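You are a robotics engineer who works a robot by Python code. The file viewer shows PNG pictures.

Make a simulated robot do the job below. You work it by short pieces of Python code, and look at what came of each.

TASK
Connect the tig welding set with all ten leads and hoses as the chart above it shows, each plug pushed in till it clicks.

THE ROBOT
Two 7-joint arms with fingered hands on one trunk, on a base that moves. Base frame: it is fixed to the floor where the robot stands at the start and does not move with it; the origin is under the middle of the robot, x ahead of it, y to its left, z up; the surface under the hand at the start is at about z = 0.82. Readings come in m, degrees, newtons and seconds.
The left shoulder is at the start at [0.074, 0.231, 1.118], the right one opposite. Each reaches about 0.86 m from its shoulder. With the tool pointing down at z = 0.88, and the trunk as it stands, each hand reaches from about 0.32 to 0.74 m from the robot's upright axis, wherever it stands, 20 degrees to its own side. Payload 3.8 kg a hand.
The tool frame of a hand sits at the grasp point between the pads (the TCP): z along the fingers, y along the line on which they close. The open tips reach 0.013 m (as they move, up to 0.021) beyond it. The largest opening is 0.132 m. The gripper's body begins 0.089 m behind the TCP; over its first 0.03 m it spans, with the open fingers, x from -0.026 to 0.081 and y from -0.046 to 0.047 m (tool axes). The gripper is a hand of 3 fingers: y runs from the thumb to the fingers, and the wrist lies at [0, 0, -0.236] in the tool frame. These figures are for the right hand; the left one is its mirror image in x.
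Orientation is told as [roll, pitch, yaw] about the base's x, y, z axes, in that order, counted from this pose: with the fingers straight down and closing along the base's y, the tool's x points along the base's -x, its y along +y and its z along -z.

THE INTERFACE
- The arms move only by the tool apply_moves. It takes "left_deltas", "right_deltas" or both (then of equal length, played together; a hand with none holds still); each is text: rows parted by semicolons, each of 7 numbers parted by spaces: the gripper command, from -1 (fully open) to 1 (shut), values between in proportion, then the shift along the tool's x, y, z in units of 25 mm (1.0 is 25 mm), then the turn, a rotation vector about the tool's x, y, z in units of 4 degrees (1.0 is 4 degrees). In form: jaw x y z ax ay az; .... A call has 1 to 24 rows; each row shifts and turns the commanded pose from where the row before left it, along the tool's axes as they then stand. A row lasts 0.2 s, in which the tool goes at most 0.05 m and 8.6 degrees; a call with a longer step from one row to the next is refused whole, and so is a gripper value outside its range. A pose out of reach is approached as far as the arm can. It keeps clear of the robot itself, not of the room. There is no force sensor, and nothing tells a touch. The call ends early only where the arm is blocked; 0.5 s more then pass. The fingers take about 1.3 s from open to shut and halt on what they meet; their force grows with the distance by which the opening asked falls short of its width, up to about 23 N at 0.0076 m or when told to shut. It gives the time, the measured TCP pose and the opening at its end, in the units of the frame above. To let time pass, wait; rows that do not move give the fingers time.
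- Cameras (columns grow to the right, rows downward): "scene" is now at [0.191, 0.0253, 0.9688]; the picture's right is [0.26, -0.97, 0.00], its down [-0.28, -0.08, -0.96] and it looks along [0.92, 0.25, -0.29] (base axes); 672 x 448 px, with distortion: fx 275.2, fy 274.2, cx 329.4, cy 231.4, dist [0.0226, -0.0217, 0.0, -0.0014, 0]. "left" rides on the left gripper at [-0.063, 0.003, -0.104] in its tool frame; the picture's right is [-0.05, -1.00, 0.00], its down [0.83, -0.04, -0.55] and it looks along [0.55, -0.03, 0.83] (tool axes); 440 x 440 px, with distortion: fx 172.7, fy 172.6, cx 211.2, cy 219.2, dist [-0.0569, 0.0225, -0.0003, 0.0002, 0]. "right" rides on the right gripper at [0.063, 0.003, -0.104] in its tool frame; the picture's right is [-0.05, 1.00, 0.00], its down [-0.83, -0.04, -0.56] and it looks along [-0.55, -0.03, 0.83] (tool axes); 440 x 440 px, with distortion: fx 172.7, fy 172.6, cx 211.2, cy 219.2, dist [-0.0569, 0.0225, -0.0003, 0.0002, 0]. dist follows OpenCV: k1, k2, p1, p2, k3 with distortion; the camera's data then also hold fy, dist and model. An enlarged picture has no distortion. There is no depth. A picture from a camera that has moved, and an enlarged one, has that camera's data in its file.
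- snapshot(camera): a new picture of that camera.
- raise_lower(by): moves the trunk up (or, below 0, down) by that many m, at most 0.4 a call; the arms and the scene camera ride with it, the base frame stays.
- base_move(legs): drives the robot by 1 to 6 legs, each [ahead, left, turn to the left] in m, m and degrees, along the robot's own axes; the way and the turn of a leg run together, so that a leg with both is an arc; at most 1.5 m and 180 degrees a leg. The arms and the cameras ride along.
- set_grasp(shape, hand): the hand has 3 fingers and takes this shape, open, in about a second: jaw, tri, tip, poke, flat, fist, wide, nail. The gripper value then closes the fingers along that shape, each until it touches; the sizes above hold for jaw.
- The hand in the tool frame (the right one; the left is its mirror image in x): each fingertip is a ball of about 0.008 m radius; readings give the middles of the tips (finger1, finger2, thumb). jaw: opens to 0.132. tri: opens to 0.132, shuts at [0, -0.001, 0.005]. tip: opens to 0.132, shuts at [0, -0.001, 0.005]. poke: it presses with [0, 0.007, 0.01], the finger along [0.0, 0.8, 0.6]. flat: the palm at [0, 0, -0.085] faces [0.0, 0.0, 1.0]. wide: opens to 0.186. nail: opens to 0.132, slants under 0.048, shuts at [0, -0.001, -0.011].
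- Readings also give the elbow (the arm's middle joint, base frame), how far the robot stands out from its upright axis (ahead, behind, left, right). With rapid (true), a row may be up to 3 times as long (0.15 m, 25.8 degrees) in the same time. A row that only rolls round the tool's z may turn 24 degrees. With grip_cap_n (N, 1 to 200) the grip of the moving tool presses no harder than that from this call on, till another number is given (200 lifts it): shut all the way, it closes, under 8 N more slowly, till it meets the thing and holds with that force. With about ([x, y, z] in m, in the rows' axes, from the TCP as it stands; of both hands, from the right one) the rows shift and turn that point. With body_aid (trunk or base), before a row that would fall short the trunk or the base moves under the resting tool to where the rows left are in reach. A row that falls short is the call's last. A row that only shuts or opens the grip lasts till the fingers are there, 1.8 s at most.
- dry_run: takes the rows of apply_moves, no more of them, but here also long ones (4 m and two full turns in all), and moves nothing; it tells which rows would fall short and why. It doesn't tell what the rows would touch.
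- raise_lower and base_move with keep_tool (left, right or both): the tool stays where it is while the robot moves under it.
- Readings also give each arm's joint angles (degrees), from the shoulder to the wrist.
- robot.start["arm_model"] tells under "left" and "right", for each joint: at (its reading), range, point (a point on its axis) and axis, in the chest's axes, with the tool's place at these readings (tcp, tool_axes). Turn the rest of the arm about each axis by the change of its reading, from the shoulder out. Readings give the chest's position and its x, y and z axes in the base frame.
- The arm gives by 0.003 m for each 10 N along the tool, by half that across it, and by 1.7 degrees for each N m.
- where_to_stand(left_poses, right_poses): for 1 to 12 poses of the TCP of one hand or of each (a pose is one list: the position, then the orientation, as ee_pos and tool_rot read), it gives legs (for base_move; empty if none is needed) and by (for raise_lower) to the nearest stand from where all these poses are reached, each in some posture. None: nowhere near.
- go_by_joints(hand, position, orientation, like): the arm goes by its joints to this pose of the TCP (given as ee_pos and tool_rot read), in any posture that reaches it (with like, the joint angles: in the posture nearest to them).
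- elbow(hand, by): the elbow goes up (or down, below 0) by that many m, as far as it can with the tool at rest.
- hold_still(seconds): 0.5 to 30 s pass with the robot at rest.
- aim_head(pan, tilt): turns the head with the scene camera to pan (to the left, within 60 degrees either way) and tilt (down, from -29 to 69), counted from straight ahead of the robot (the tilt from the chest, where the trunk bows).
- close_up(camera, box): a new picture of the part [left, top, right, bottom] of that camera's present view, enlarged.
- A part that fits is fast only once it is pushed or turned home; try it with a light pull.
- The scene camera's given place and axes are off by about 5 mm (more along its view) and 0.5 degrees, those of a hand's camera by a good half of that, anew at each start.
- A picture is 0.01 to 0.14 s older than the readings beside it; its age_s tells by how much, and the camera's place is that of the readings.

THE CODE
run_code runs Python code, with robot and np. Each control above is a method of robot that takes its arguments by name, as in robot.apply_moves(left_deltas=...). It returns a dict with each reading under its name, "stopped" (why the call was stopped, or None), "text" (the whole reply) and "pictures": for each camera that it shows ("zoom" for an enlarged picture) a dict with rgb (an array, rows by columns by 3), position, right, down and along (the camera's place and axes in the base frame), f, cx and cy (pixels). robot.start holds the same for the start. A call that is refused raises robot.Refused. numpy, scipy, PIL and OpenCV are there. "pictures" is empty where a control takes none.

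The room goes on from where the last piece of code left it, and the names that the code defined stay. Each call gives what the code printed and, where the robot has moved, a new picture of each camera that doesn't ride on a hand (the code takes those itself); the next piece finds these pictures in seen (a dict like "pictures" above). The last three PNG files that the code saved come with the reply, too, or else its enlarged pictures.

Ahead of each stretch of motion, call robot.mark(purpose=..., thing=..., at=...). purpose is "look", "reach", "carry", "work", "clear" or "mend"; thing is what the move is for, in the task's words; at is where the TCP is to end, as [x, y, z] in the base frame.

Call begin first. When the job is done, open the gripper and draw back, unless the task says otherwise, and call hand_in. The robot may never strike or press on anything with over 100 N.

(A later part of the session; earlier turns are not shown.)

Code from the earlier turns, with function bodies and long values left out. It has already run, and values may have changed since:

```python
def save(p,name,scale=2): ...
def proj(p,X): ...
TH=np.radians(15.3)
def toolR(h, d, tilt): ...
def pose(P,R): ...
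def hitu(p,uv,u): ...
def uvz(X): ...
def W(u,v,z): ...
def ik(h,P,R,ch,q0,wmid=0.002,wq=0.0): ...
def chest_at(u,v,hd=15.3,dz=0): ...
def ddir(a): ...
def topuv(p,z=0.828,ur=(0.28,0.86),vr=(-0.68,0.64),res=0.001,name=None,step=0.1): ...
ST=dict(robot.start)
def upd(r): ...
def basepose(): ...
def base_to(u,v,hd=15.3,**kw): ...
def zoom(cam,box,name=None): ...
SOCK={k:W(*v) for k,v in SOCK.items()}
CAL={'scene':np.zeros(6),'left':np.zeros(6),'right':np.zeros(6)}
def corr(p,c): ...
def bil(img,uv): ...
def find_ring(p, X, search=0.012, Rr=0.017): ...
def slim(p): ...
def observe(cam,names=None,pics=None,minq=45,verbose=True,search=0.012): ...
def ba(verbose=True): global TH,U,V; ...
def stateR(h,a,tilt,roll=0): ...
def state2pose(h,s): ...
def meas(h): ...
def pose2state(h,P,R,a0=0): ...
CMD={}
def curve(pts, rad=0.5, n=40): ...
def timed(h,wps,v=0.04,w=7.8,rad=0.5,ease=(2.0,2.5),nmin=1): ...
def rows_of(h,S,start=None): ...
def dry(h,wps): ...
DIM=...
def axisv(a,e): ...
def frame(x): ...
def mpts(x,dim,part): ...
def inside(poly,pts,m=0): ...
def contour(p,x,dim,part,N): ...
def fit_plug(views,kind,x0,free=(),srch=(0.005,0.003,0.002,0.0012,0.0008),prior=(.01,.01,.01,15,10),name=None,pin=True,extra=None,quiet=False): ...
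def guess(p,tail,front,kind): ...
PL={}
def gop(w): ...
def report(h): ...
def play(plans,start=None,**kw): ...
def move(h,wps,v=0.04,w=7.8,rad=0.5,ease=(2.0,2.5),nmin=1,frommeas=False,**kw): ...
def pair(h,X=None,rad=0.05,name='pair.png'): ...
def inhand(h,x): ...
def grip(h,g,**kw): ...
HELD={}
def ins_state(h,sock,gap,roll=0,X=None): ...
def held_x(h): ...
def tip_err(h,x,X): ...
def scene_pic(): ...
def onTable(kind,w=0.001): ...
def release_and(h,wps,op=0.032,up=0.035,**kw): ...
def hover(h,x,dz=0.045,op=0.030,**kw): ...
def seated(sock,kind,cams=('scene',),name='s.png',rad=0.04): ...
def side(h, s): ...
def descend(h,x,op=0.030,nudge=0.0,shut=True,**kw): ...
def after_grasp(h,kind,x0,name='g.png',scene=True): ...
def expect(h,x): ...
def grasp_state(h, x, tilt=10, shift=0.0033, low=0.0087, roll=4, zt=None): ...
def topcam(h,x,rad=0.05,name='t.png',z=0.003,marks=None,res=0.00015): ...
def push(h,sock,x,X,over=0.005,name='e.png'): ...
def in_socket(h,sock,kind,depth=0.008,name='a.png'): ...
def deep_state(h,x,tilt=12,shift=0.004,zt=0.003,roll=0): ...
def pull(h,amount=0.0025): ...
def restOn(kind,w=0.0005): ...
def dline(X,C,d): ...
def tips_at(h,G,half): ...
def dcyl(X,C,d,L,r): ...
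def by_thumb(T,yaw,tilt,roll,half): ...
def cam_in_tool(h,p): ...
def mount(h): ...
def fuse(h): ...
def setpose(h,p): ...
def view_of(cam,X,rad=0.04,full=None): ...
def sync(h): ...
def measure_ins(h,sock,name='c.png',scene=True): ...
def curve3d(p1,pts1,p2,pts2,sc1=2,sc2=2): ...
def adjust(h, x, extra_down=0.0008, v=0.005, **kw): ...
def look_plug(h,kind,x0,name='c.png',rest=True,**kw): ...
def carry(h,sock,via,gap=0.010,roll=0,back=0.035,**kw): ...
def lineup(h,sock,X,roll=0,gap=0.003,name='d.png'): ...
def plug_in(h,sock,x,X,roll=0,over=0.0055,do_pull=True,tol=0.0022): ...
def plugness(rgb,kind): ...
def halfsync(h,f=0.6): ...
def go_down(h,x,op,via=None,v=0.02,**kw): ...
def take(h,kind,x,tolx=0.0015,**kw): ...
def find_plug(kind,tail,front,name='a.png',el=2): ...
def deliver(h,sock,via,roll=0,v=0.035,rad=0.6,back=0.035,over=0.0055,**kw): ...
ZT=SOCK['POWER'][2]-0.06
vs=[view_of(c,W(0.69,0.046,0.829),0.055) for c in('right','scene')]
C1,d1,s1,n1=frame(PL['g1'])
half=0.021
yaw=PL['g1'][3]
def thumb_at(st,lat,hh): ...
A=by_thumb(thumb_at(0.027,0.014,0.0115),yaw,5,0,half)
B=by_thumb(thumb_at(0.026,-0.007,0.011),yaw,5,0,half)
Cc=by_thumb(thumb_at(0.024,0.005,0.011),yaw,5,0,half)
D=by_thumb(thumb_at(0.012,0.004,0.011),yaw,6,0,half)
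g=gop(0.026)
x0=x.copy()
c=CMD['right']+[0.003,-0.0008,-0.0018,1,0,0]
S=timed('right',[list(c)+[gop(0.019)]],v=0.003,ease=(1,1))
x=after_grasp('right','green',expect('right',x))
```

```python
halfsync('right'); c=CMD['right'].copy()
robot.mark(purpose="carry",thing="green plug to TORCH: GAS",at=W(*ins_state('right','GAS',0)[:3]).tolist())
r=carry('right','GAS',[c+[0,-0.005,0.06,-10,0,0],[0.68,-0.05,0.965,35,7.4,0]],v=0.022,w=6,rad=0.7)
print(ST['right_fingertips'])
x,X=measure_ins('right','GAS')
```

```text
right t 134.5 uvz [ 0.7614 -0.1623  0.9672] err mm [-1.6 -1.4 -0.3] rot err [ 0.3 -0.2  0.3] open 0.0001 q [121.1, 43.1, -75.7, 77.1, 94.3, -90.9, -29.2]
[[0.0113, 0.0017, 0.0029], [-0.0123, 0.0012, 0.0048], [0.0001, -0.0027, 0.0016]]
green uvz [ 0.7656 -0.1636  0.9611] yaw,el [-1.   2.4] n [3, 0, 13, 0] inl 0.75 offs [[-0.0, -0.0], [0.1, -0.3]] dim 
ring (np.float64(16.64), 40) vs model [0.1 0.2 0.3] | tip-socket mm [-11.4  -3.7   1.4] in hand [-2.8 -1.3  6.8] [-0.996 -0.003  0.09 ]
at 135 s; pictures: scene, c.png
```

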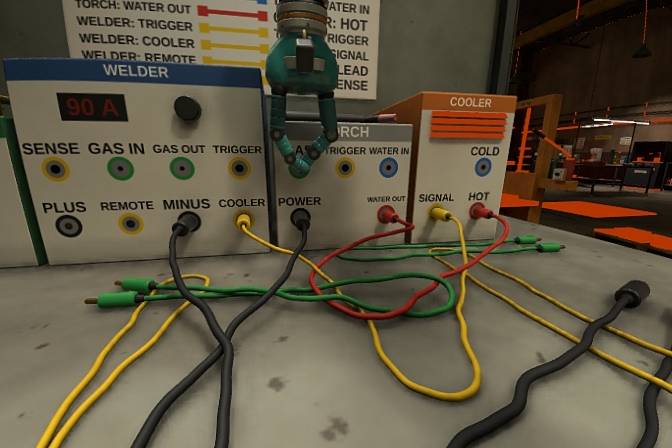

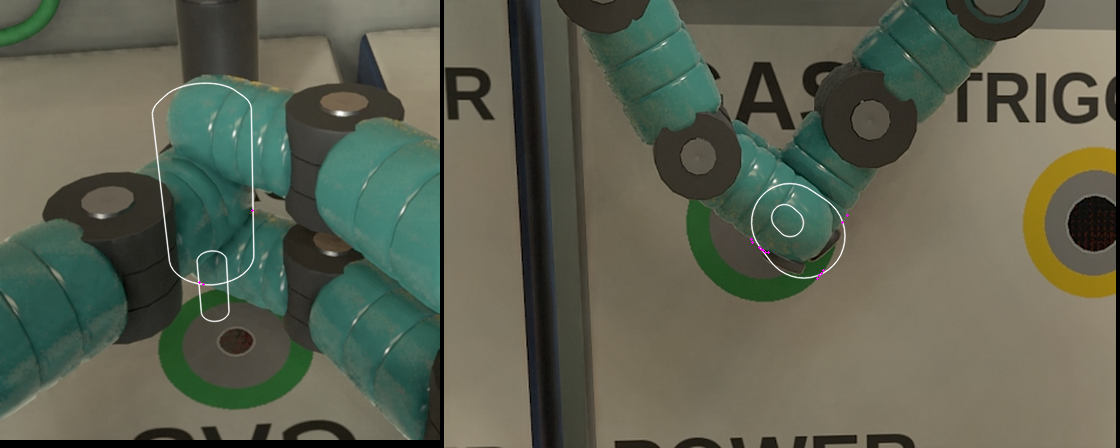

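```python
PL['g1']=find_plug('green',(133,299),(100,301))
KS=dict(tilt=4,roll=4,shift=0.003,low=0.0085)
robot.mark(purpose="mend",thing="dropped green plug",at=W(*grasp_state('right',PL['g1'],**KS)[:3]).tolist())
H=hover('right',PL['g1'],dz=0.035,op=0.024,**KS)
r=move('right',[[0.69,-0.08,0.955,35,6,0,gop(0.02)],list(np.array(H)+[0,0,0.03,0,0,0,0]),H],rad=0.8)
PL['g1']=look_plug('right','green',PL['g1'],name='b.png')
topcam('right',PL['g1'],z=0.003,rad=0.05,marks=(grasp_state('right',PL['g1'],**KS),0.022))
```

```text
green uvz [0.6635 0.0458 0.8288] yaw,el [88.7  1.1] n [94, 31] inl 0.79 offs [[0.0, -0.5]] dim 
right t 138.0 uvz [0.6647 0.0436 0.868 ] err mm [ 0.9  1.2 -1.8] rot err [ 0.1 -0.1  0.1] open 0.0242 q [117.3, 12.4, -75.2, 60.3, 95.6, -86.6, -107.0]
green uvz [0.6639 0.0454 0.8284] yaw,el [88.4  1. ] n [95, 28, 74, 26] inl 0.89 offs [[-0.0, -0.0], [-0.7, -0.5]] dim 
in tool [ 1.3 -2.4 39.5] [-0.999 -0.006  0.054]
at 138 s; pictures: scene, a.png, b.png, t.png
```

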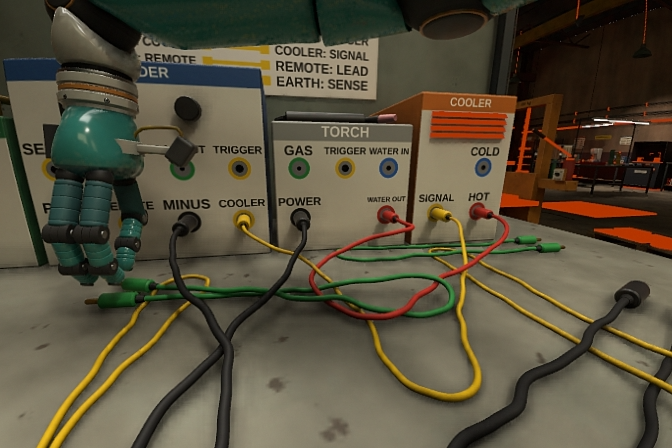

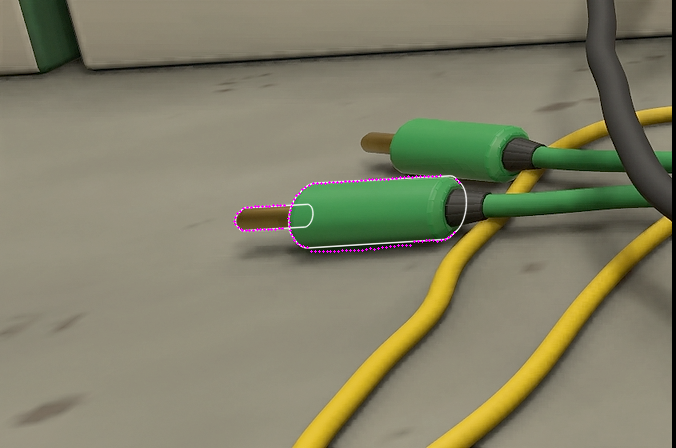

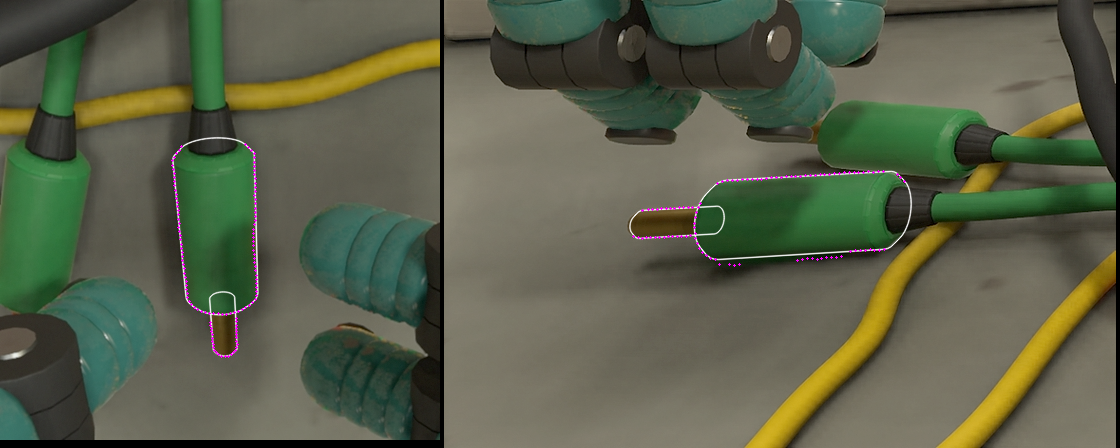

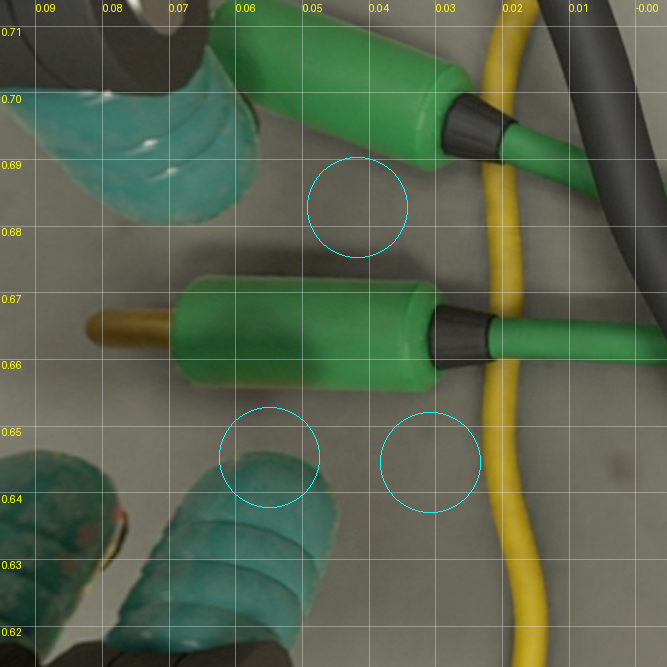

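```python
halfsync('right'); G=grasp_state('right',PL['g1'],**KS); g=gop(0.021); print(G)
r=move('right',[list(G+[-0.001,0,0.02,0,0,0])+[g],list(G+[-0.001,0,0.003,0,0,0])+[g],list(G+[-0.003,0,-0.0012,0,0,0])+[g]],v=0.012,ease=(1,3))
print(ST['right_fingertips'])
x=look_plug('right','green',PL['g1'])
def tip_h(h): P,R=meas(h); return ((np.array(ST[h+'_fingertips'])@R.T+P)[:,2]-ZT).round(4)
print(tip_h('right'))
```

```text
[ 0.6642  0.042   0.8348 88.4345  4.      4.    ]
right t 139.1 uvz [0.6632 0.0417 0.8355] err mm [ 2.  -0.3  1.9] rot err [ 0.2 -0.4 -0.2] open 0.0227 q [114.1, 12.1, -76.4, 61.6, 93.2, -84.1, -105.9]
[[0.012, 0.0177, 0.0049], [-0.0119, 0.0176, 0.0049], [-0.0005, -0.0197, 0.0043]]
green uvz [0.6642 0.046  0.8284] yaw,el [88.2  0.7] n [87, 24, 21, 0] inl 0.92 offs [[-0.0, -0.0], [-0.5, -0.3]] dim 
in tool [-3.5 -2.2  7.3] [-0.998  0.     0.061]
[0.0104 0.0122 0.0096]
at 139 s; pictures: scene, c.png
```

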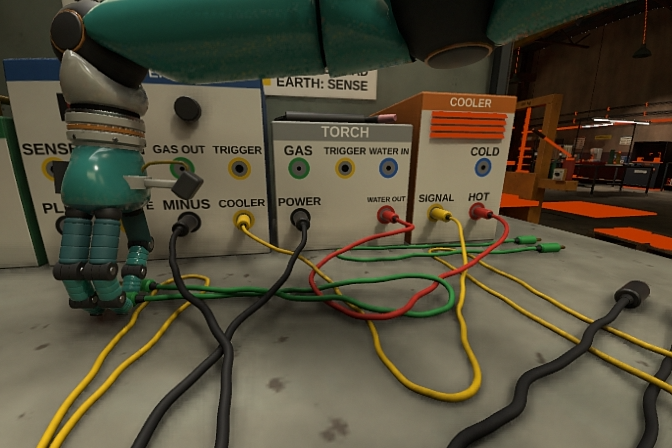

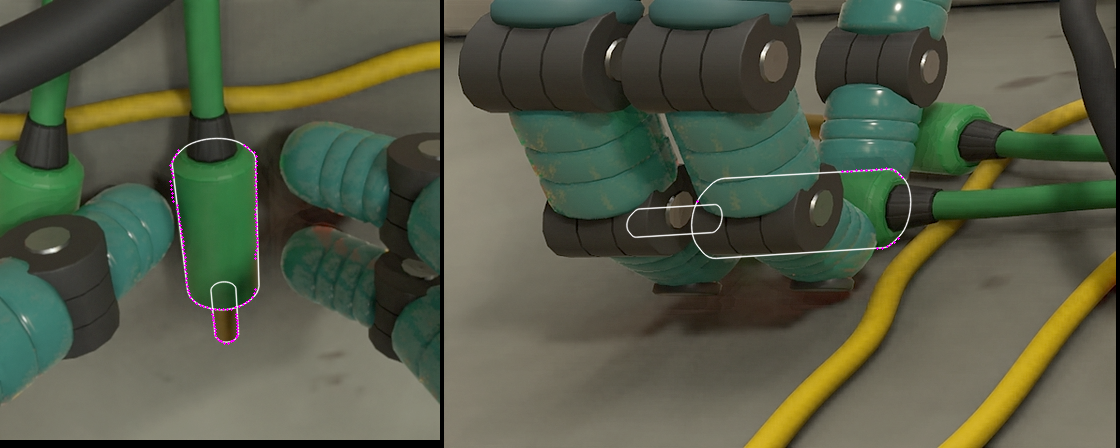

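```python
r=move('right',[CMD['right']+[0,0,-0.002,0,0,-3]],v=0.002,ease=(1,1)); fuse('right'); print(ST['right_fingertips'],tip_h('right'))
r=grip('right',1.0,grip_cap_n=8)
x=after_grasp('right','green',expect('right',x)); print(tip_h('right'))
```

```text
right t 139.9 uvz [0.6627 0.0415 0.8353] err mm [ 1.6 -0.5  3.7] rot err [ 0.3 -0.4 -0.2] open 0.0211 q [114.2, 13.4, -77.2, 65.7, 90.7, -82.4, -103.0]
[[0.012, 0.0177, 0.0049], [-0.0119, 0.0176, 0.0049], [0.0003, -0.019, 0.0035]] [0.0095 0.0113 0.0113]
right t 140.6 uvz [0.6631 0.0412 0.8358] err mm [ 1.9 -0.8  4.2] rot err [ 0.3 -0.5 -0. ] open 0.0108 q [114.3, 13.4, -77.2, 65.7, 90.7, -82.5, -103.0]
[[0.0129, 0.0128, 0.0045], [-0.0123, 0.0143, 0.0063], [-0.0006, -0.0156, 0.005]]
green uvz [0.6631 0.0462 0.8282] yaw,el [88.3 -2.5] n [75, 23, 21, 3] inl 0.79 offs [[-0.0, 0.0], [0.1, 0.3]] dim 
in hand [-4.7 -0.7  8.1] [-0.993 -0.004  0.119]
[0.0102 0.0103 0.0104]
at 141 s; pictures: scene, g.png
```

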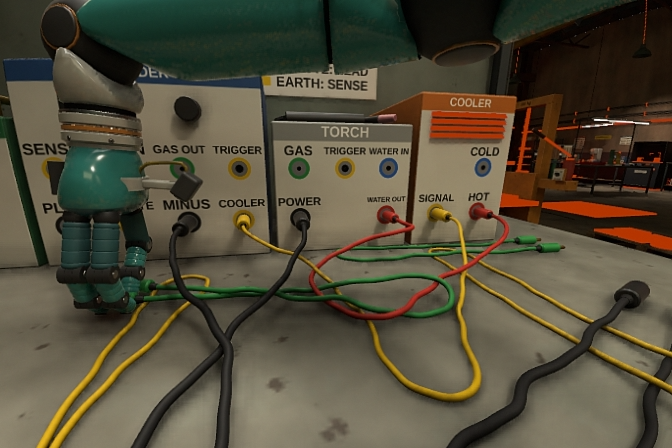

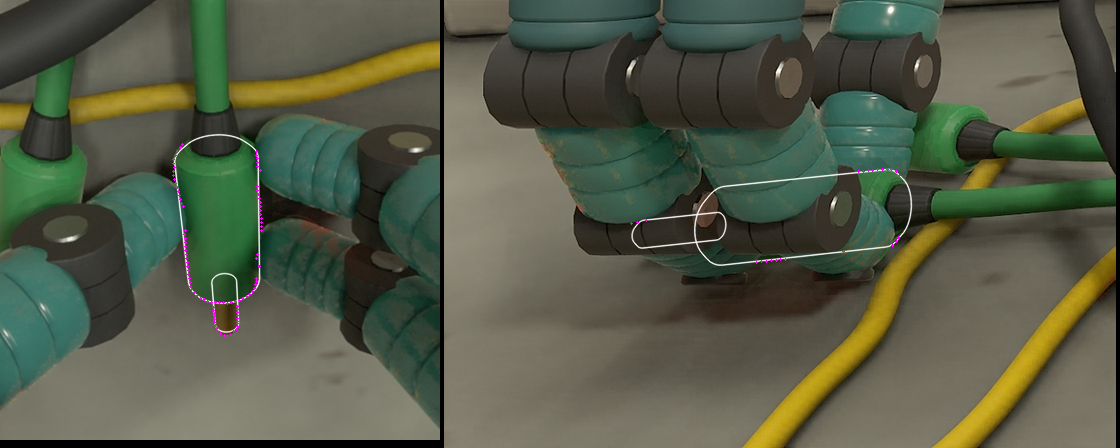

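```python
c=CMD['right'].copy(); g=gop(0.021)
S=np.array([np.r_[c+[0,0,0.0015,0,0,0],g],np.r_[c+[0,0.0015,0.002,0,0,0],g],np.r_[c+[0,0.003,0.0015,0,0,0],g],np.r_[c+[0,0.003,0.001,0,0,0],g],np.r_[c+[0,0.003,0.001,0,0,0],1.0]])
r=play({'right':S},grip_cap_n=8)
x=after_grasp('right','green',expect('right',x)); print(tip_h('right'))
if HELD['right'][1][0]>-0.0035:
    robot.mark(purpose="carry",thing="green plug to TORCH: GAS",at=W(*ins_state('right','GAS',0)[:3]).tolist())
    r=move('right',[CMD['right']+[0,0,0.03,0,0,0]],v=0.008)
    x=after_grasp('right','green',held_x('right'),name='h.png')
```

```text
right t 142.1 uvz [0.6628 0.0424 0.8355] err mm [ 1.6 -2.7  2.9] rot err [ 0.2 -0.2 -0.1] open 0.0109 q [114.4, 12.7, -77.1, 64.7, 90.8, -82.7, -103.2]
[[0.0129, 0.0128, 0.0045], [-0.0124, 0.0129, 0.0062], [0.0002, -0.0169, 0.0047]]
green uvz [0.6636 0.0465 0.8277] yaw,el [86.5 -5.6] n [76, 16, 27, 7] inl 0.79 offs [[-0.0, 0.0], [0.1, 0.2]] dim 
in hand [-2.6 -1.5  7.6] [-0.985 -0.034  0.169]
[0.0094 0.0095 0.0097]
right t 143.6 uvz [0.6631 0.0445 0.8651] err mm [ 1.9 -0.6  2.5] rot err [ 0.4 -0.  -0.1] open 0.012 q [117.4, 13.8, -76.5, 65.1, 93.5, -84.4, -103.2]
[[0.0127, 0.0134, 0.0058], [-0.0117, 0.0122, 0.0044], [0.0001, -0.015, 0.0039]]
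green uvz [0.6638 0.0473 0.8575] yaw,el [86.4  0. ] n [69, 24, 16, 13] inl 0.84 offs [[0.0, 0.0], [0.5, -0.0]] dim 
in hand [-1.6 -1.3  6.6] [-0.997 -0.034  0.075]
at 144 s; pictures: scene, g.png, h.png
```

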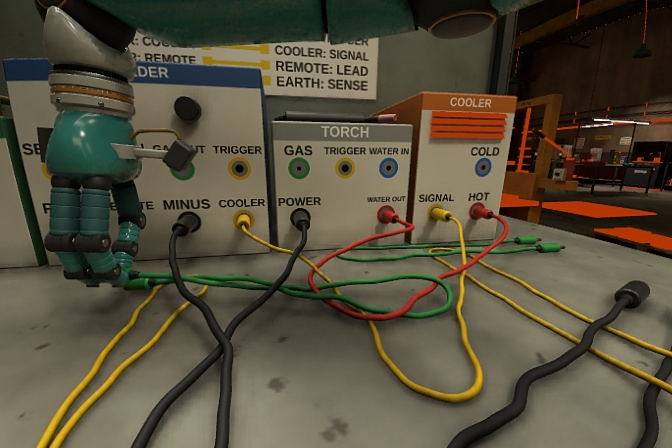

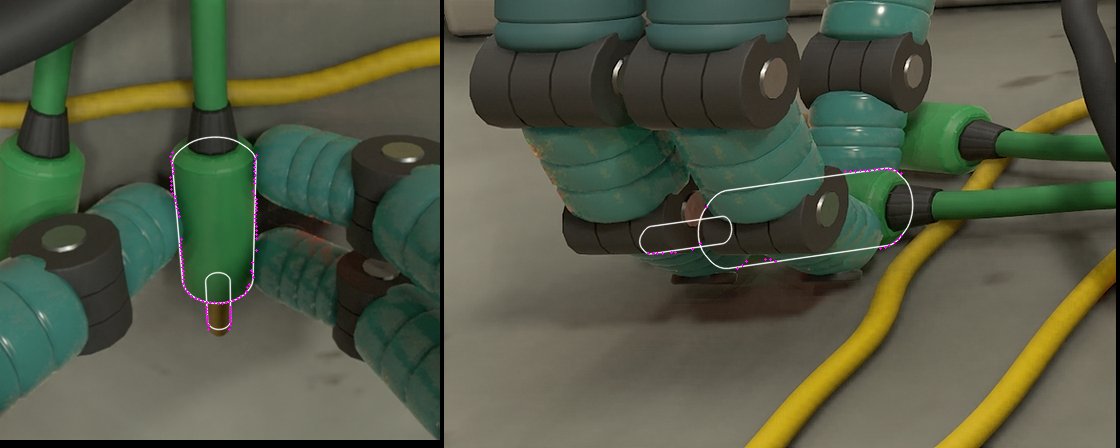

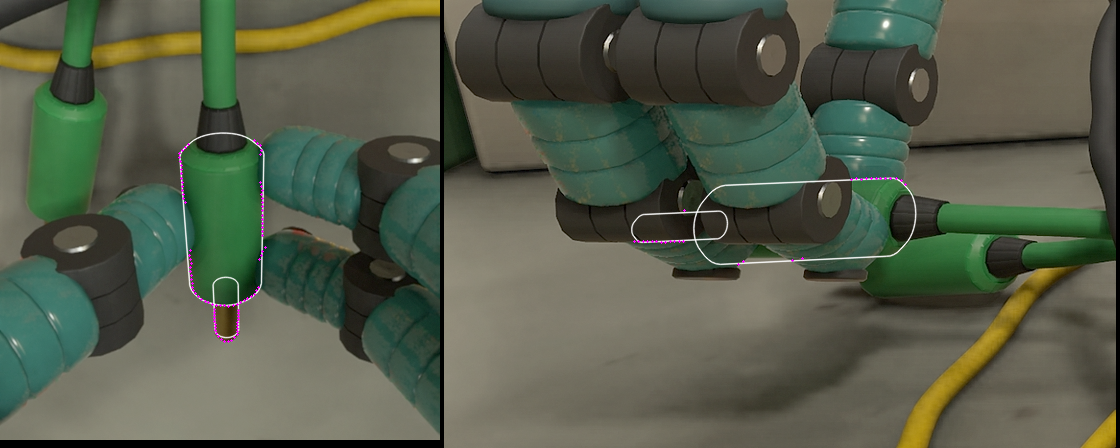

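```python
DIM['green']=[0.034,0.008,0.015,0.0028]
halfsync('right'); c=CMD['right'].copy()
r=carry('right','GAS',[c+[0.005,-0.005,0.045,-12,0,0],[0.69,-0.05,0.96,35,4.3,0]],v=0.02,w=6,rad=0.7,grip_cap_n=10)
print(ST['right_fingertips'])
x,X=measure_ins('right','GAS')
```

```text
right t 147.8 uvz [ 0.7647 -0.1604  0.9666] err mm [ 0.6 -1.  -0.6] rot err [-0.4 -0.   0. ] open 0.0 q [120.3, 40.3, -75.0, 71.5, 95.6, -93.5, -35.0]
[[0.0127, 0.0034, 0.0045], [-0.0122, 0.0031, 0.0043], [0.0, -0.0044, 0.0039]]
green uvz [ 0.7669 -0.1615  0.9595] yaw,el [0.9 2.2] n [5, 0, 11, 0] inl 0.56 offs [[-0.0, 0.0], [-0.2, 0.3]] dim 
ring (np.float64(16.51), 47) vs model [0.8 0.3 0.8] | tip-socket mm [-10.2  -0.6  -0.7] in hand [-1.7 -1.   7.2] [-0.999 -0.019  0.035]
at 148 s; pictures: scene, c.png
```

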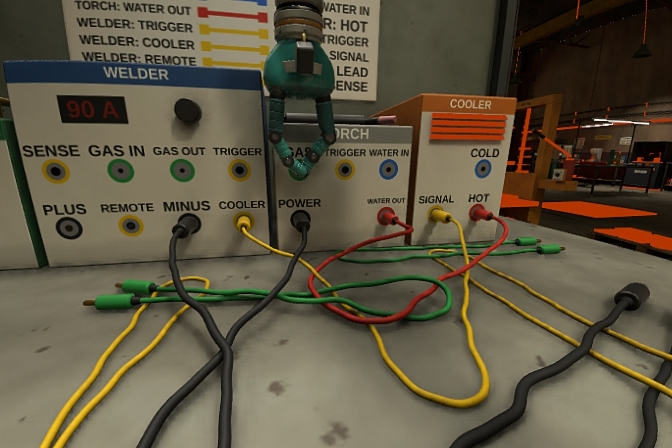

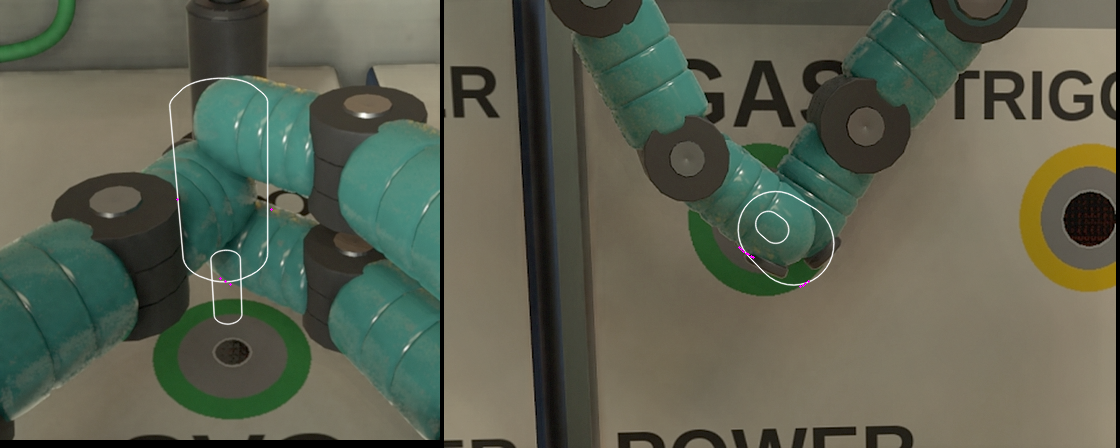

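```python
PL['g1']=find_plug('green',(131,301),(98,303))
Lf=corr(robot.snapshot(camera='left')['pictures']['left'],CAL['left'])
topuv(Lf,z=ZT+0.004,ur=(0.3,0.68),vr=(-0.35,0.2),res=0.0005,name='m.png',step=0.05)
H=hover('right',PL['g1'],dz=0.0,op=0.024,**KS)
dry('right',[H,[0.55,0.06,0.845,105,4,0],[0.45,0.02,0.845,115,4,0],[0.425,-0.04,0.845,115,4,0],[0.425,-0.13,0.845,110,4,0],[0.5,-0.15,0.9,70,4,0],[0.75,-0.16,0.965,0,4,0]])
```

```text
green uvz [0.6657 0.0502 0.8287] yaw,el [84.  -0.5] n [97, 30] inl 0.76 offs [[0.1, -0.5]] dim 
every row is in reach
right fingertips at the last pose, as now bent (base frame): [[0.752, 0.056, 0.961], [0.775, 0.062, 0.963], [0.765, 0.052, 0.963]]
at 148 s; pictures: scene, a.png, m.png
```

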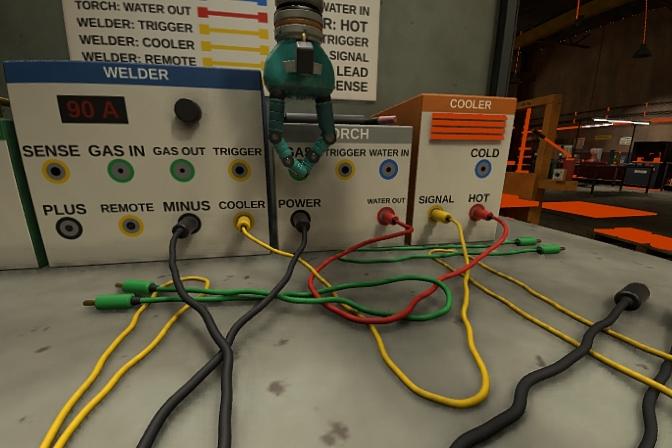

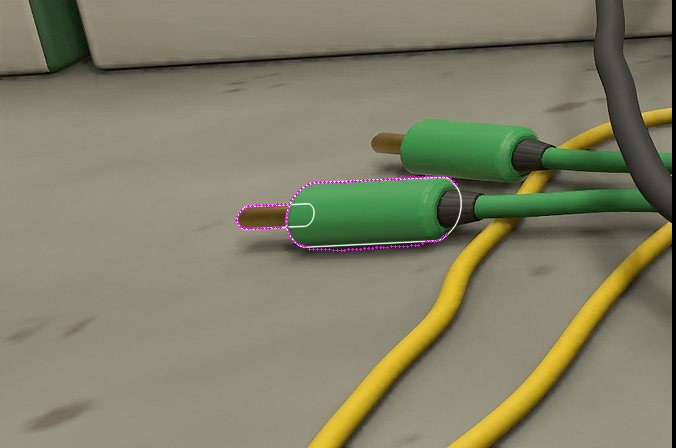

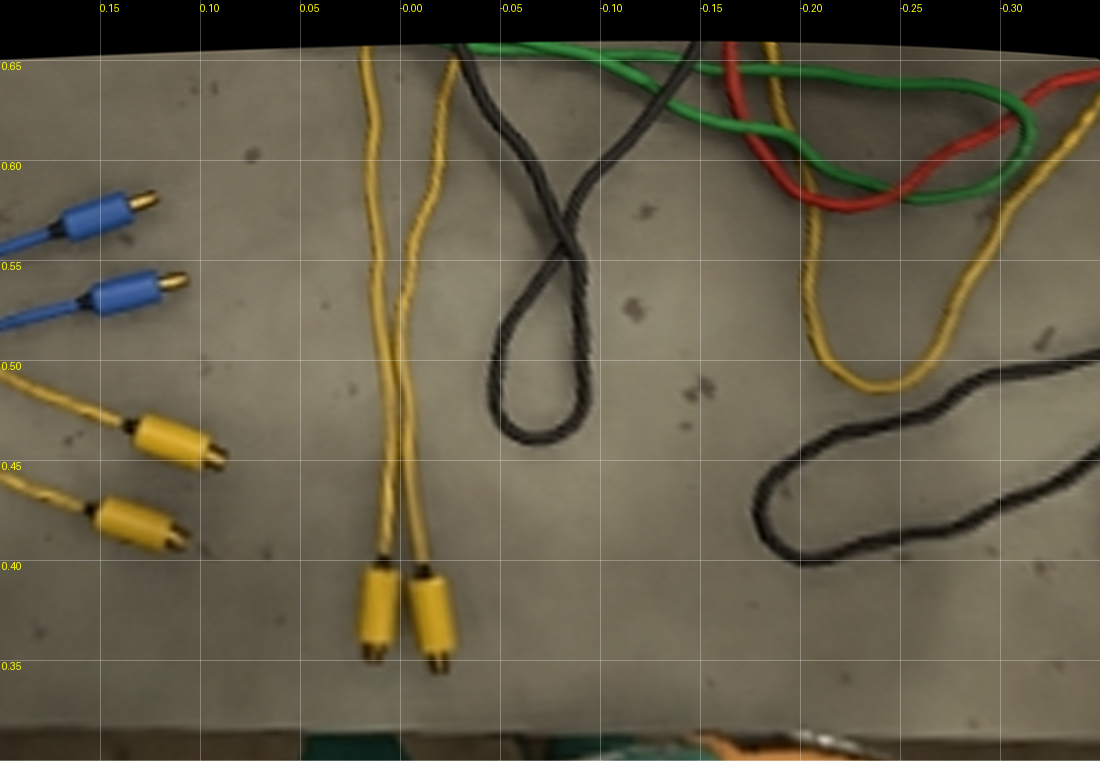

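```python
KS=dict(tilt=4,roll=1.5,shift=0.002,low=0.0095)
def settle_shut(h,kind,x,cap,press=0.0018,**kw):
    # from a few mm above the grasp: correct sideways, go down on the table, shut
    x=look_plug(h,kind,x); G=grasp_state(h,x,**kw); now=pose2state(h,*meas(h),a0=CMD[h][3]); dlt=G-now
    loc=meas(h)[1].T@W(*dlt[:3]); print('to go (tool mm)',(loc*1000).round(1),dlt[3:].round(1))
    if np.abs(loc[:2]).max()>0.006 or abs(dlt[3])>14: print('LOOK FIRST'); return x,False
    a=CMD[h]+dlt; a[2]=min(CMD[h][2],a[2]+0.0025); b=CMD[h]+dlt; b[2]-=press
    rows=list(timed(h,[a,b],v=0.004,w=4,ease=(1,1)))
    play({h:np.array(rows+[rows[-1],np.r_[b,1.0]])},grip_cap_n=cap)
    x=after_grasp(h,kind,expect(h,x)); print('tips over table',tip_h(h)); CMD[h][2]+=0; return x,True
def go_low(h,x,op,via=None,above=0.005,off=(0,0),v=0.04,**kw):
    G=grasp_state(h,x,**kw)+[off[0],off[1],0,0,0,0]; g=gop(op)
    return move(h,(via or [])+[list(G+[0,0,0.03,0,0,0])+[g],list(G+[0,0,above,0,0,0])+[g]],v=v,rad=0.6,ease=(2,4))
robot.mark(purpose="mend",thing="dropped green plug",at=W(*grasp_state('right',PL['g1'],**KS)[:3]).tolist())
halfsync('right'); PL['g1'][:2]-=0.001
H=hover('right',PL['g1'],dz=0.06,op=0.022,**KS)
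go_low('right',PL['g1'],0.022,via=[[0.69,-0.08,0.955,35,6,0,gop(0.02)],H],above=0.008,off=(-0.0015,0),**KS)
x,ok=settle_shut('right','green',PL['g1'],10,**KS)
```

```text
right t 151.1 uvz [0.6656 0.0491 0.8439] err mm [2.4 2.2 0.6] rot err [-0.  -0.1 -0.3] open 0.0217 q [115.3, 11.7, -76.5, 62.5, 91.5, -83.7, -99.8]
green uvz [0.6668 0.0508 0.8285] yaw,el [84.9 -1.5] n [93, 25, 59, 0] inl 0.9 offs [[-0.0, -0.0], [0.3, -0.0]] dim 
in tool [-1.2 -2.1 15.3] [-0.995  0.02   0.095]
to go (tool mm) [ 0.6 -2.1  8.4] [1.2 0.  0.1]
right t 152.8 uvz [0.6648 0.046  0.835 ] err mm [-0.3 -0.6  1.9] rot err [-0.  -0.2 -0.2] open 0.012 q [114.4, 11.8, -76.8, 62.6, 90.9, -83.2, -101.2]
[[0.0108, 0.0136, 0.0062], [-0.0125, 0.0135, 0.0056], [-0.0002, -0.0175, 0.0042]]
green uvz [0.6653 0.0508 0.8284] yaw,el [85.6 -2.6] n [83, 22, 21, 0] inl 0.83 offs [[0.0, 0.0], [0.3, -0.2]] dim 
in hand [-4.2 -0.7  7.3] [-0.993  0.009  0.114]
tips over table [0.0083 0.0105 0.0103]
at 153 s; pictures: scene, c.png, g.png
```

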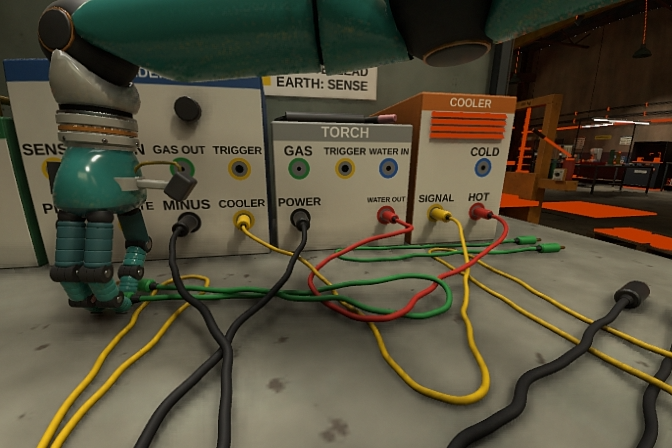

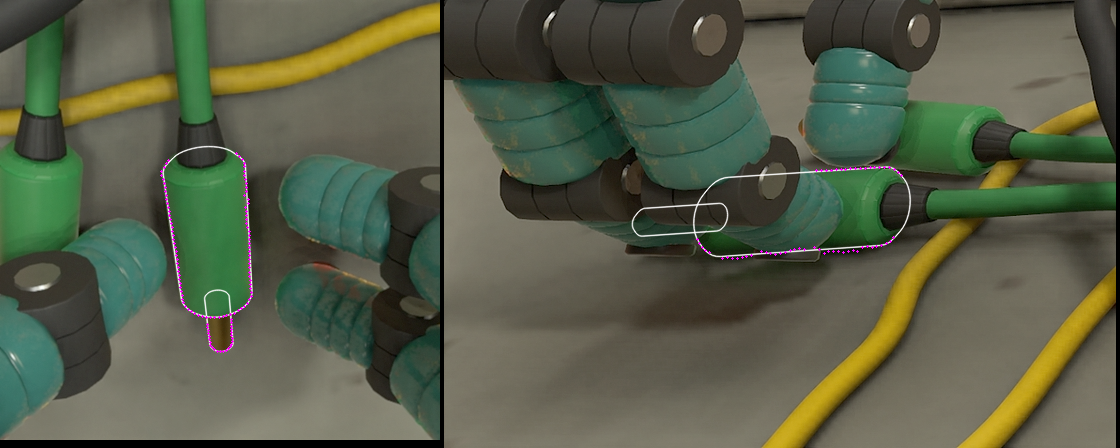

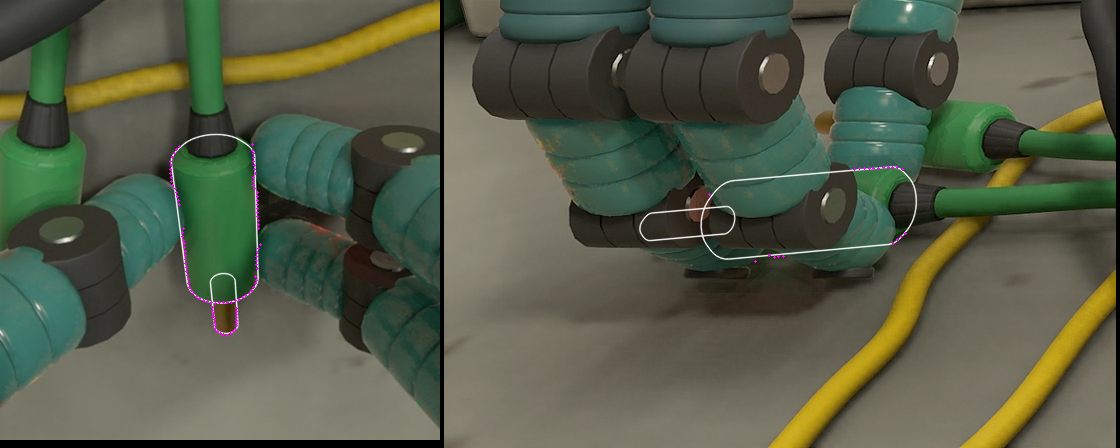

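```python
robot.mark(purpose="carry",thing="green plug round the black loop to TORCH: GAS",at=W(*ins_state('right','GAS',0)[:3]).tolist())
c=CMD['right'].copy()
r=move('right',[c+[-0.004,0.002,0.009,0,0,0],[0.55,0.055,0.844,103,4,0],[0.45,0.025,0.845,115,4,0],[0.422,-0.03,0.845,118,4,0],[0.425,-0.125,0.844,118,4,0]],v=0.022,w=6,rad=0.5)
print(ST['right_fingertips'])
x=after_grasp('right','green',held_x('right'),scene=False)
save(robot.snapshot(camera='right')['pictures']['right'],'b.png')
Lf=corr(robot.snapshot(camera='left')['pictures']['left'],CAL['left'])
topuv(Lf,z=ZT+0.004,ur=(0.3,0.68),vr=(-0.35,0.2),res=0.0005,name='m.png',step=0.05)
```

```text
right t 157.1 uvz [ 0.426  -0.1234  0.8438] err mm [ 1.   1.6 -0.2] rot err [-0.   0.1 -0.2] open 0.0104 q [111.0, 39.9, -79.3, 138.8, 86.7, -81.1, -85.5]
[[0.0116, 0.0104, 0.0039], [-0.0122, 0.0129, 0.0051], [0.0003, -0.0142, 0.005]]
[[0.0116, 0.0104, 0.0039], [-0.0122, 0.0129, 0.0051], [0.0003, -0.0142, 0.005]]
green uvz [ 0.4237 -0.118   0.8352] yaw,el [118.5   7.3] n [57, 28] inl 0.92 offs [[0.0, 0.0]] dim 
in hand [-5.1 -0.9  9.1] [-0.998  0.013 -0.058]
at 157 s; pictures: scene, g.png, b.png, m.png
```

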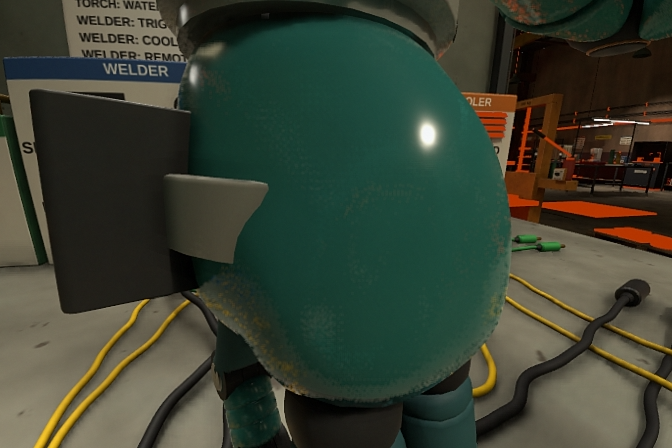

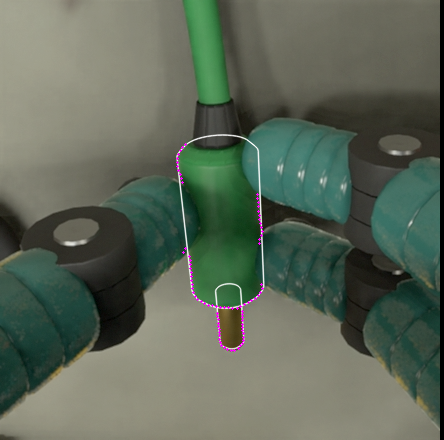

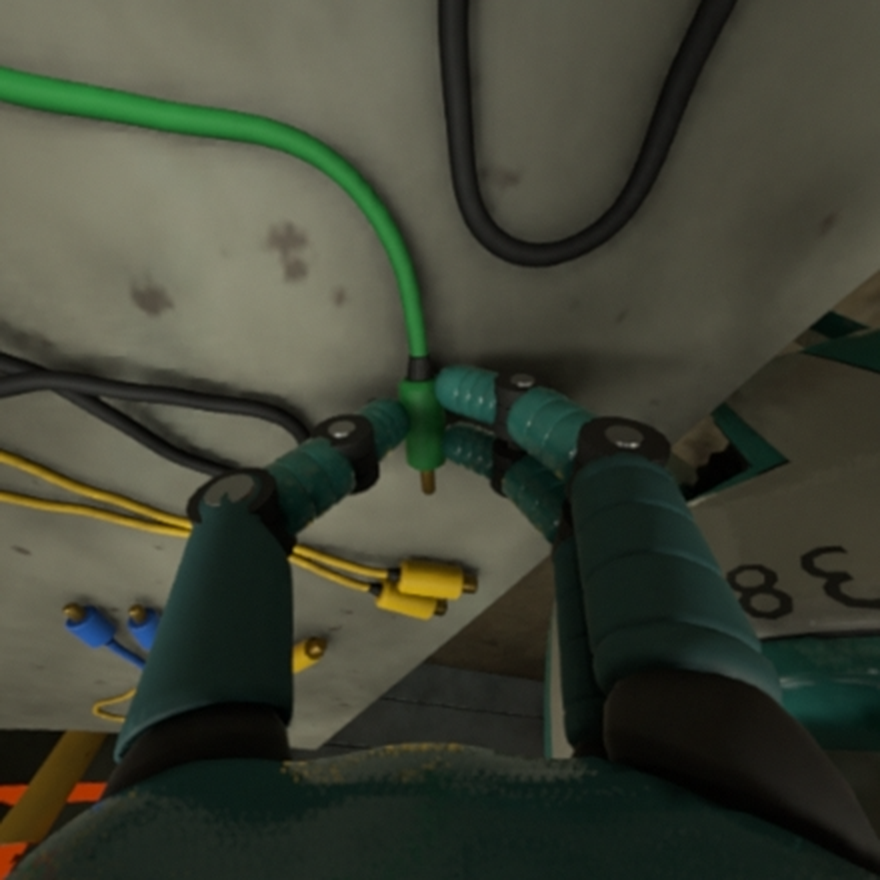

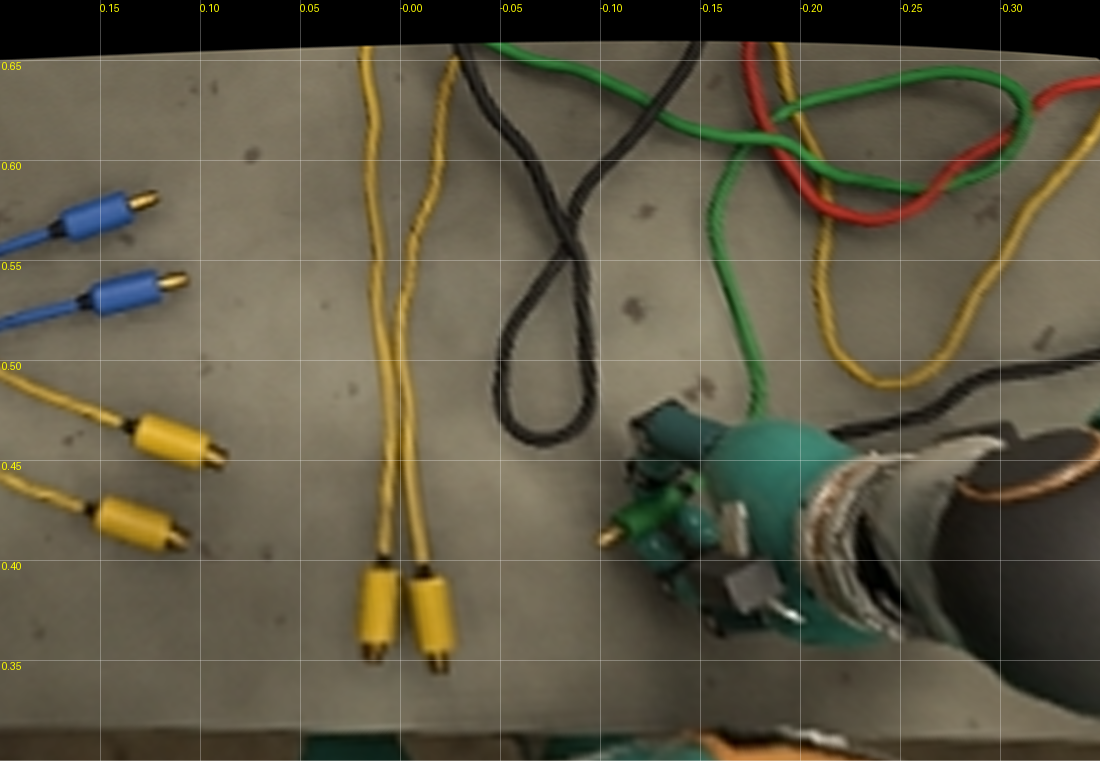

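```python
robot.mark(purpose="mend",thing="green plug slipping in the grip",at=W(0.44,-0.133,0.836).tolist())
c=CMD['right'].copy(); a=c+[0.016,-0.008,-0.006,-4,0,0]
S=timed('right',[a],v=0.006,ease=(1,1.5))
r=play({'right':np.r_[S,[np.r_[a,gop(0.026)]],[np.r_[a,gop(0.026)]]]})
x0=held_x('right'); x0[2]=ZT+0.008; x0[4]=0
KS=dict(tilt=4,roll=1.5,shift=0.0,low=0.0095)
vv=[view_of('right',W(*x0[:3]),0.045)]
x,_=fit_plug(vv,'green',x0,name='a.png',extra=restOn('green'),prior=(.01,.01,.01,15,3)); print(inhand('right',x))
```

```text
right t 159.7 uvz [ 0.4407 -0.1327  0.8388] err mm [-0.3  0.3  0.8] rot err [0.1 0.  0.2] open 0.0277 q [109.5, 42.9, -79.9, 138.5, 85.4, -80.5, -85.5]
green uvz [ 0.4399 -0.1266  0.8285] yaw,el [117.7  -0. ] n [5, 0] inl 0.6 offs [[-0.0, 0.0]] dim 
(array([-0.0045, -0.0022,  0.0109]), array([-0.9954,  0.0615,  0.0739]))
at 160 s; pictures: scene, a.png
```

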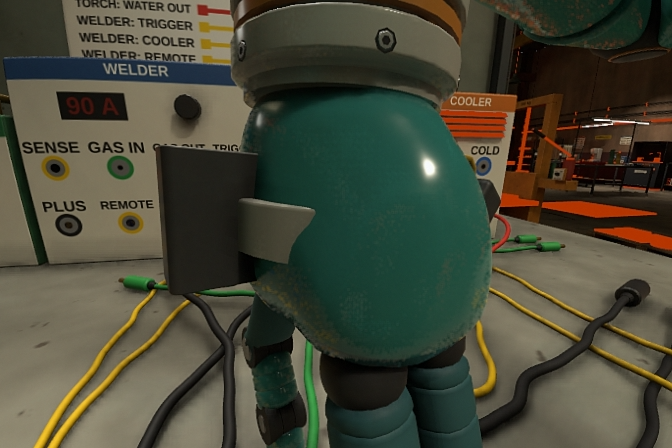

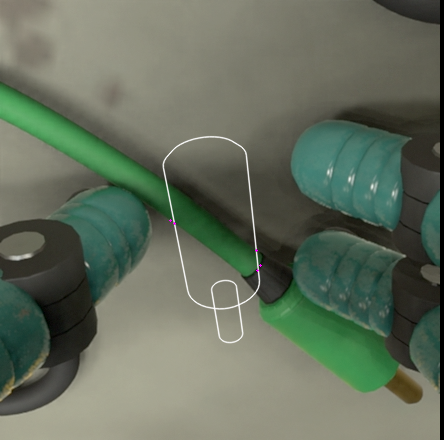

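```python
p=vv[0]; g=guess(p,(277,300),(380,368),'green'); print(g)
vv=[view_of('right',W(*g[:3]),0.045)]
PL['g1'],_=fit_plug(vv,'green',g,name='a.png',extra=restOn('green'),prior=(.01,.01,.01,15,3))
def ikpath(h,states,bu,bv,q0,hd=15.5,dz=0):
    ch=chest_at(bu,bv,hd,dz); q=np.array(q0,float)
    for s_ in states:
        q,e,er=ik(h,*state2pose(h,np.array(s_[:6],float)),ch,q); print(np.round(s_[:6],3),q.round(0),round(e,4),round(er,1))
G=grasp_state('right',PL['g1'],**KS)
for bu,bv in((0.08,-0.1),(0.10,-0.03),(0.10,0.03)):
    print(bu,bv); ikpath('right',[G,[0.55,-0.15,0.9,90,4,0],[0.765,-0.16,0.965,0,4,0],[0.788,-0.16,0.965,0,10,0]],bu,bv,ST['right_joint angles'])
```

```text
[  0.4029  -0.1068   0.8285 160.8197   0.    ]
green uvz [ 0.4039 -0.1092  0.8291] yaw,el [157.3   2. ] n [52, 26] inl 0.97 offs [[0.0, 0.0]] dim 
0.08 -0.1
[  0.404  -0.109   0.835 157.317   4.      1.5  ] [ 116.   41.  -86.  124.   94.  -77. -141.] 0.0 0.0
[ 0.55 -0.15  0.9  90.    4.    0.  ] [ 118.   52.  -82.  106.  100.  -80. -102.] 0.0 0.0
[ 0.765 -0.16   0.965  0.     4.     0.   ] [124.  22. -77.  26.  94. -94. -60.] 0.0 0.0
[ 0.788 -0.16   0.965  0.    10.     0.   ] [123.  23. -75.  28.  89. -89. -59.] 0.0 0.0
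0.1 -0.03
[  0.404  -0.109   0.835 157.317   4.      1.5  ] [ 113.   54.  -87.  137.   91.  -76. -142.] 0.0 0.0
[ 0.55 -0.15  0.9  90.    4.    0.  ] [ 115.   65.  -81.  116.  100.  -80. -105.] 0.0 0.0
[ 0.765 -0.16   0.965  0.     4.     0.   ] [123.  41. -84.  53. 101. -91. -53.] 0.0 0.0
[ 0.788 -0.16   0.965  0.    10.     0.   ] [122.  42. -81.  54.  95. -87. -52.] 0.0 0.0
0.1 0.03
[  0.404  -0.109   0.835 157.317   4.      1.5  ] [ 109.   67.  -86.  142.   90.  -77. -149.] 0.0 0.0
[ 0.55 -0.15  0.9  90.    4.    0.  ] [ 111.   75.  -79.  118.  101.  -80. -113.] 0.0 0.0
[ 0.765 -0.16   0.965  0.     4.     0.   ] [122.  49. -84.  56. 101. -90. -57.] 0.0 0.0
[ 0.788 -0.16   0.965  0.    10.     0.   ] [120.  49. -81.  57.  96. -86. -56.] 0.0 0.0
at 160 s; pictures: a.png
```

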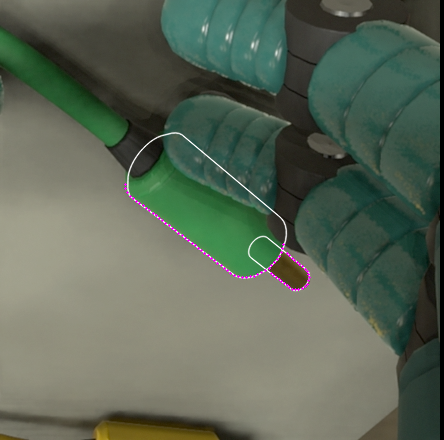

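```python
robot.mark(purpose="mend",thing="green plug",at=W(*G[:3]).tolist())
move('right',[list(CMD['right']+[0.015,-0.01,0.04,20,0,0])+[gop(0.024)]],v=0.03)
def rebase(u,v,hd=None,**kw):
    p0,h0=basepose(); r=base_to(u,v,np.degrees(TH) if hd is None else hd,**kw); p1,h1=basepose()
    for h in CMD: fuse(h); CMD[h]=pose2state(h,*meas(h),a0=CMD[h][3]+h1-h0)
    return r
rebase(0.11,-0.06); print(CMD)
go_low('right',PL['g1'],0.026,above=0.012,v=0.025,**KS)
def look_plug(h,kind,x0,name='c.png',rest=True,**kw):
    vv=[view_of(h,W(*x0[:3]),0.045)]
    sc=scene_pic(); c=proj(sc,W(*x0[:3]))
    if 25<c[0]<647 and 25<c[1]<423: vv.append(view_of('scene',W(*x0[:3]),0.045))
    x,_=fit_plug(vv,kind,x0,name=name,extra=restOn(kind,0.001) if rest else None,**kw); c,d=inhand(h,x); print('in tool',(c*1000).round(1),d.round(3)); return x
def after_grasp(h,kind,x0,name='g.png',scene=True):
    print(ST[h+'_fingertips']); vs=[view_of(h,W(*x0[:3]),0.045)]; c=proj(scene_pic(),W(*x0[:3]))
    if scene and 25<c[0]<647 and 25<c[1]<423: vs.append(view_of('scene',W(*x0[:3]),0.045))
    x,_=fit_plug(vs,kind,x0,name=name,prior=(.004,.004,.002,8,3)); HELD[h]=(kind,*inhand(h,x)); print('in hand',(HELD[h][1]*1000).round(1),HELD[h][2].round(3)); return x
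x,ok=settle_shut('right','green',PL['g1'],10,**KS)
```

```text
right t 161.1 uvz [ 0.4564 -0.1425  0.8766] err mm [ 0.4  0.5 -1.4] rot err [0.4 0.1 0.2] open 0.0257 q [112.6, 47.3, -74.8, 136.6, 94.9, -82.3, -111.3]
base [ 0.1141 -0.0593  0.    ] 16.4
{'right': array([  0.3973,  -0.0893,   0.8768, 135.396 ,   4.0924,  -0.2132])}
right t 164.2 uvz [ 0.4055 -0.1086  0.8462] err mm [ 1.2  0.6 -1.1] rot err [ 0.1 -0.1 -0.1] open 0.0273 q [108.3, 48.4, -77.5, 135.5, 91.7, -83.7, -136.2]
green uvz [ 0.4038 -0.1114  0.8279] yaw,el [166.5  -0.9] n [94, 26] inl 0.97 offs [[0.0, -0.0]] dim 
in tool [ 1.2  2.3 19.1] [-0.983  0.161  0.087]
to go (tool mm) [ 1.   2.3 11.7] [9.3 0.1 0.2]
right t 166.3 uvz [ 0.4046 -0.1118  0.8351] err mm [ 1.1 -0.1  1.2] rot err [-0.2 -0.2  0. ] open 0.0116 q [107.2, 47.5, -78.8, 135.1, 90.1, -84.2, -145.3]
[[0.0119, 0.0145, 0.0057], [-0.0122, 0.0137, 0.0048], [-0.0003, -0.0157, 0.0041]]
green uvz [ 0.4025 -0.1118  0.8268] yaw,el [168.5  -1.8] n [82, 24] inl 0.87 offs [[0.0, -0.0]] dim 
in hand [-0.9 -0.7  8.7] [-0.994  0.033  0.1  ]
tips over table [0.0088 0.0114 0.0103]
at 166 s; pictures: scene, c.png, g.png
```

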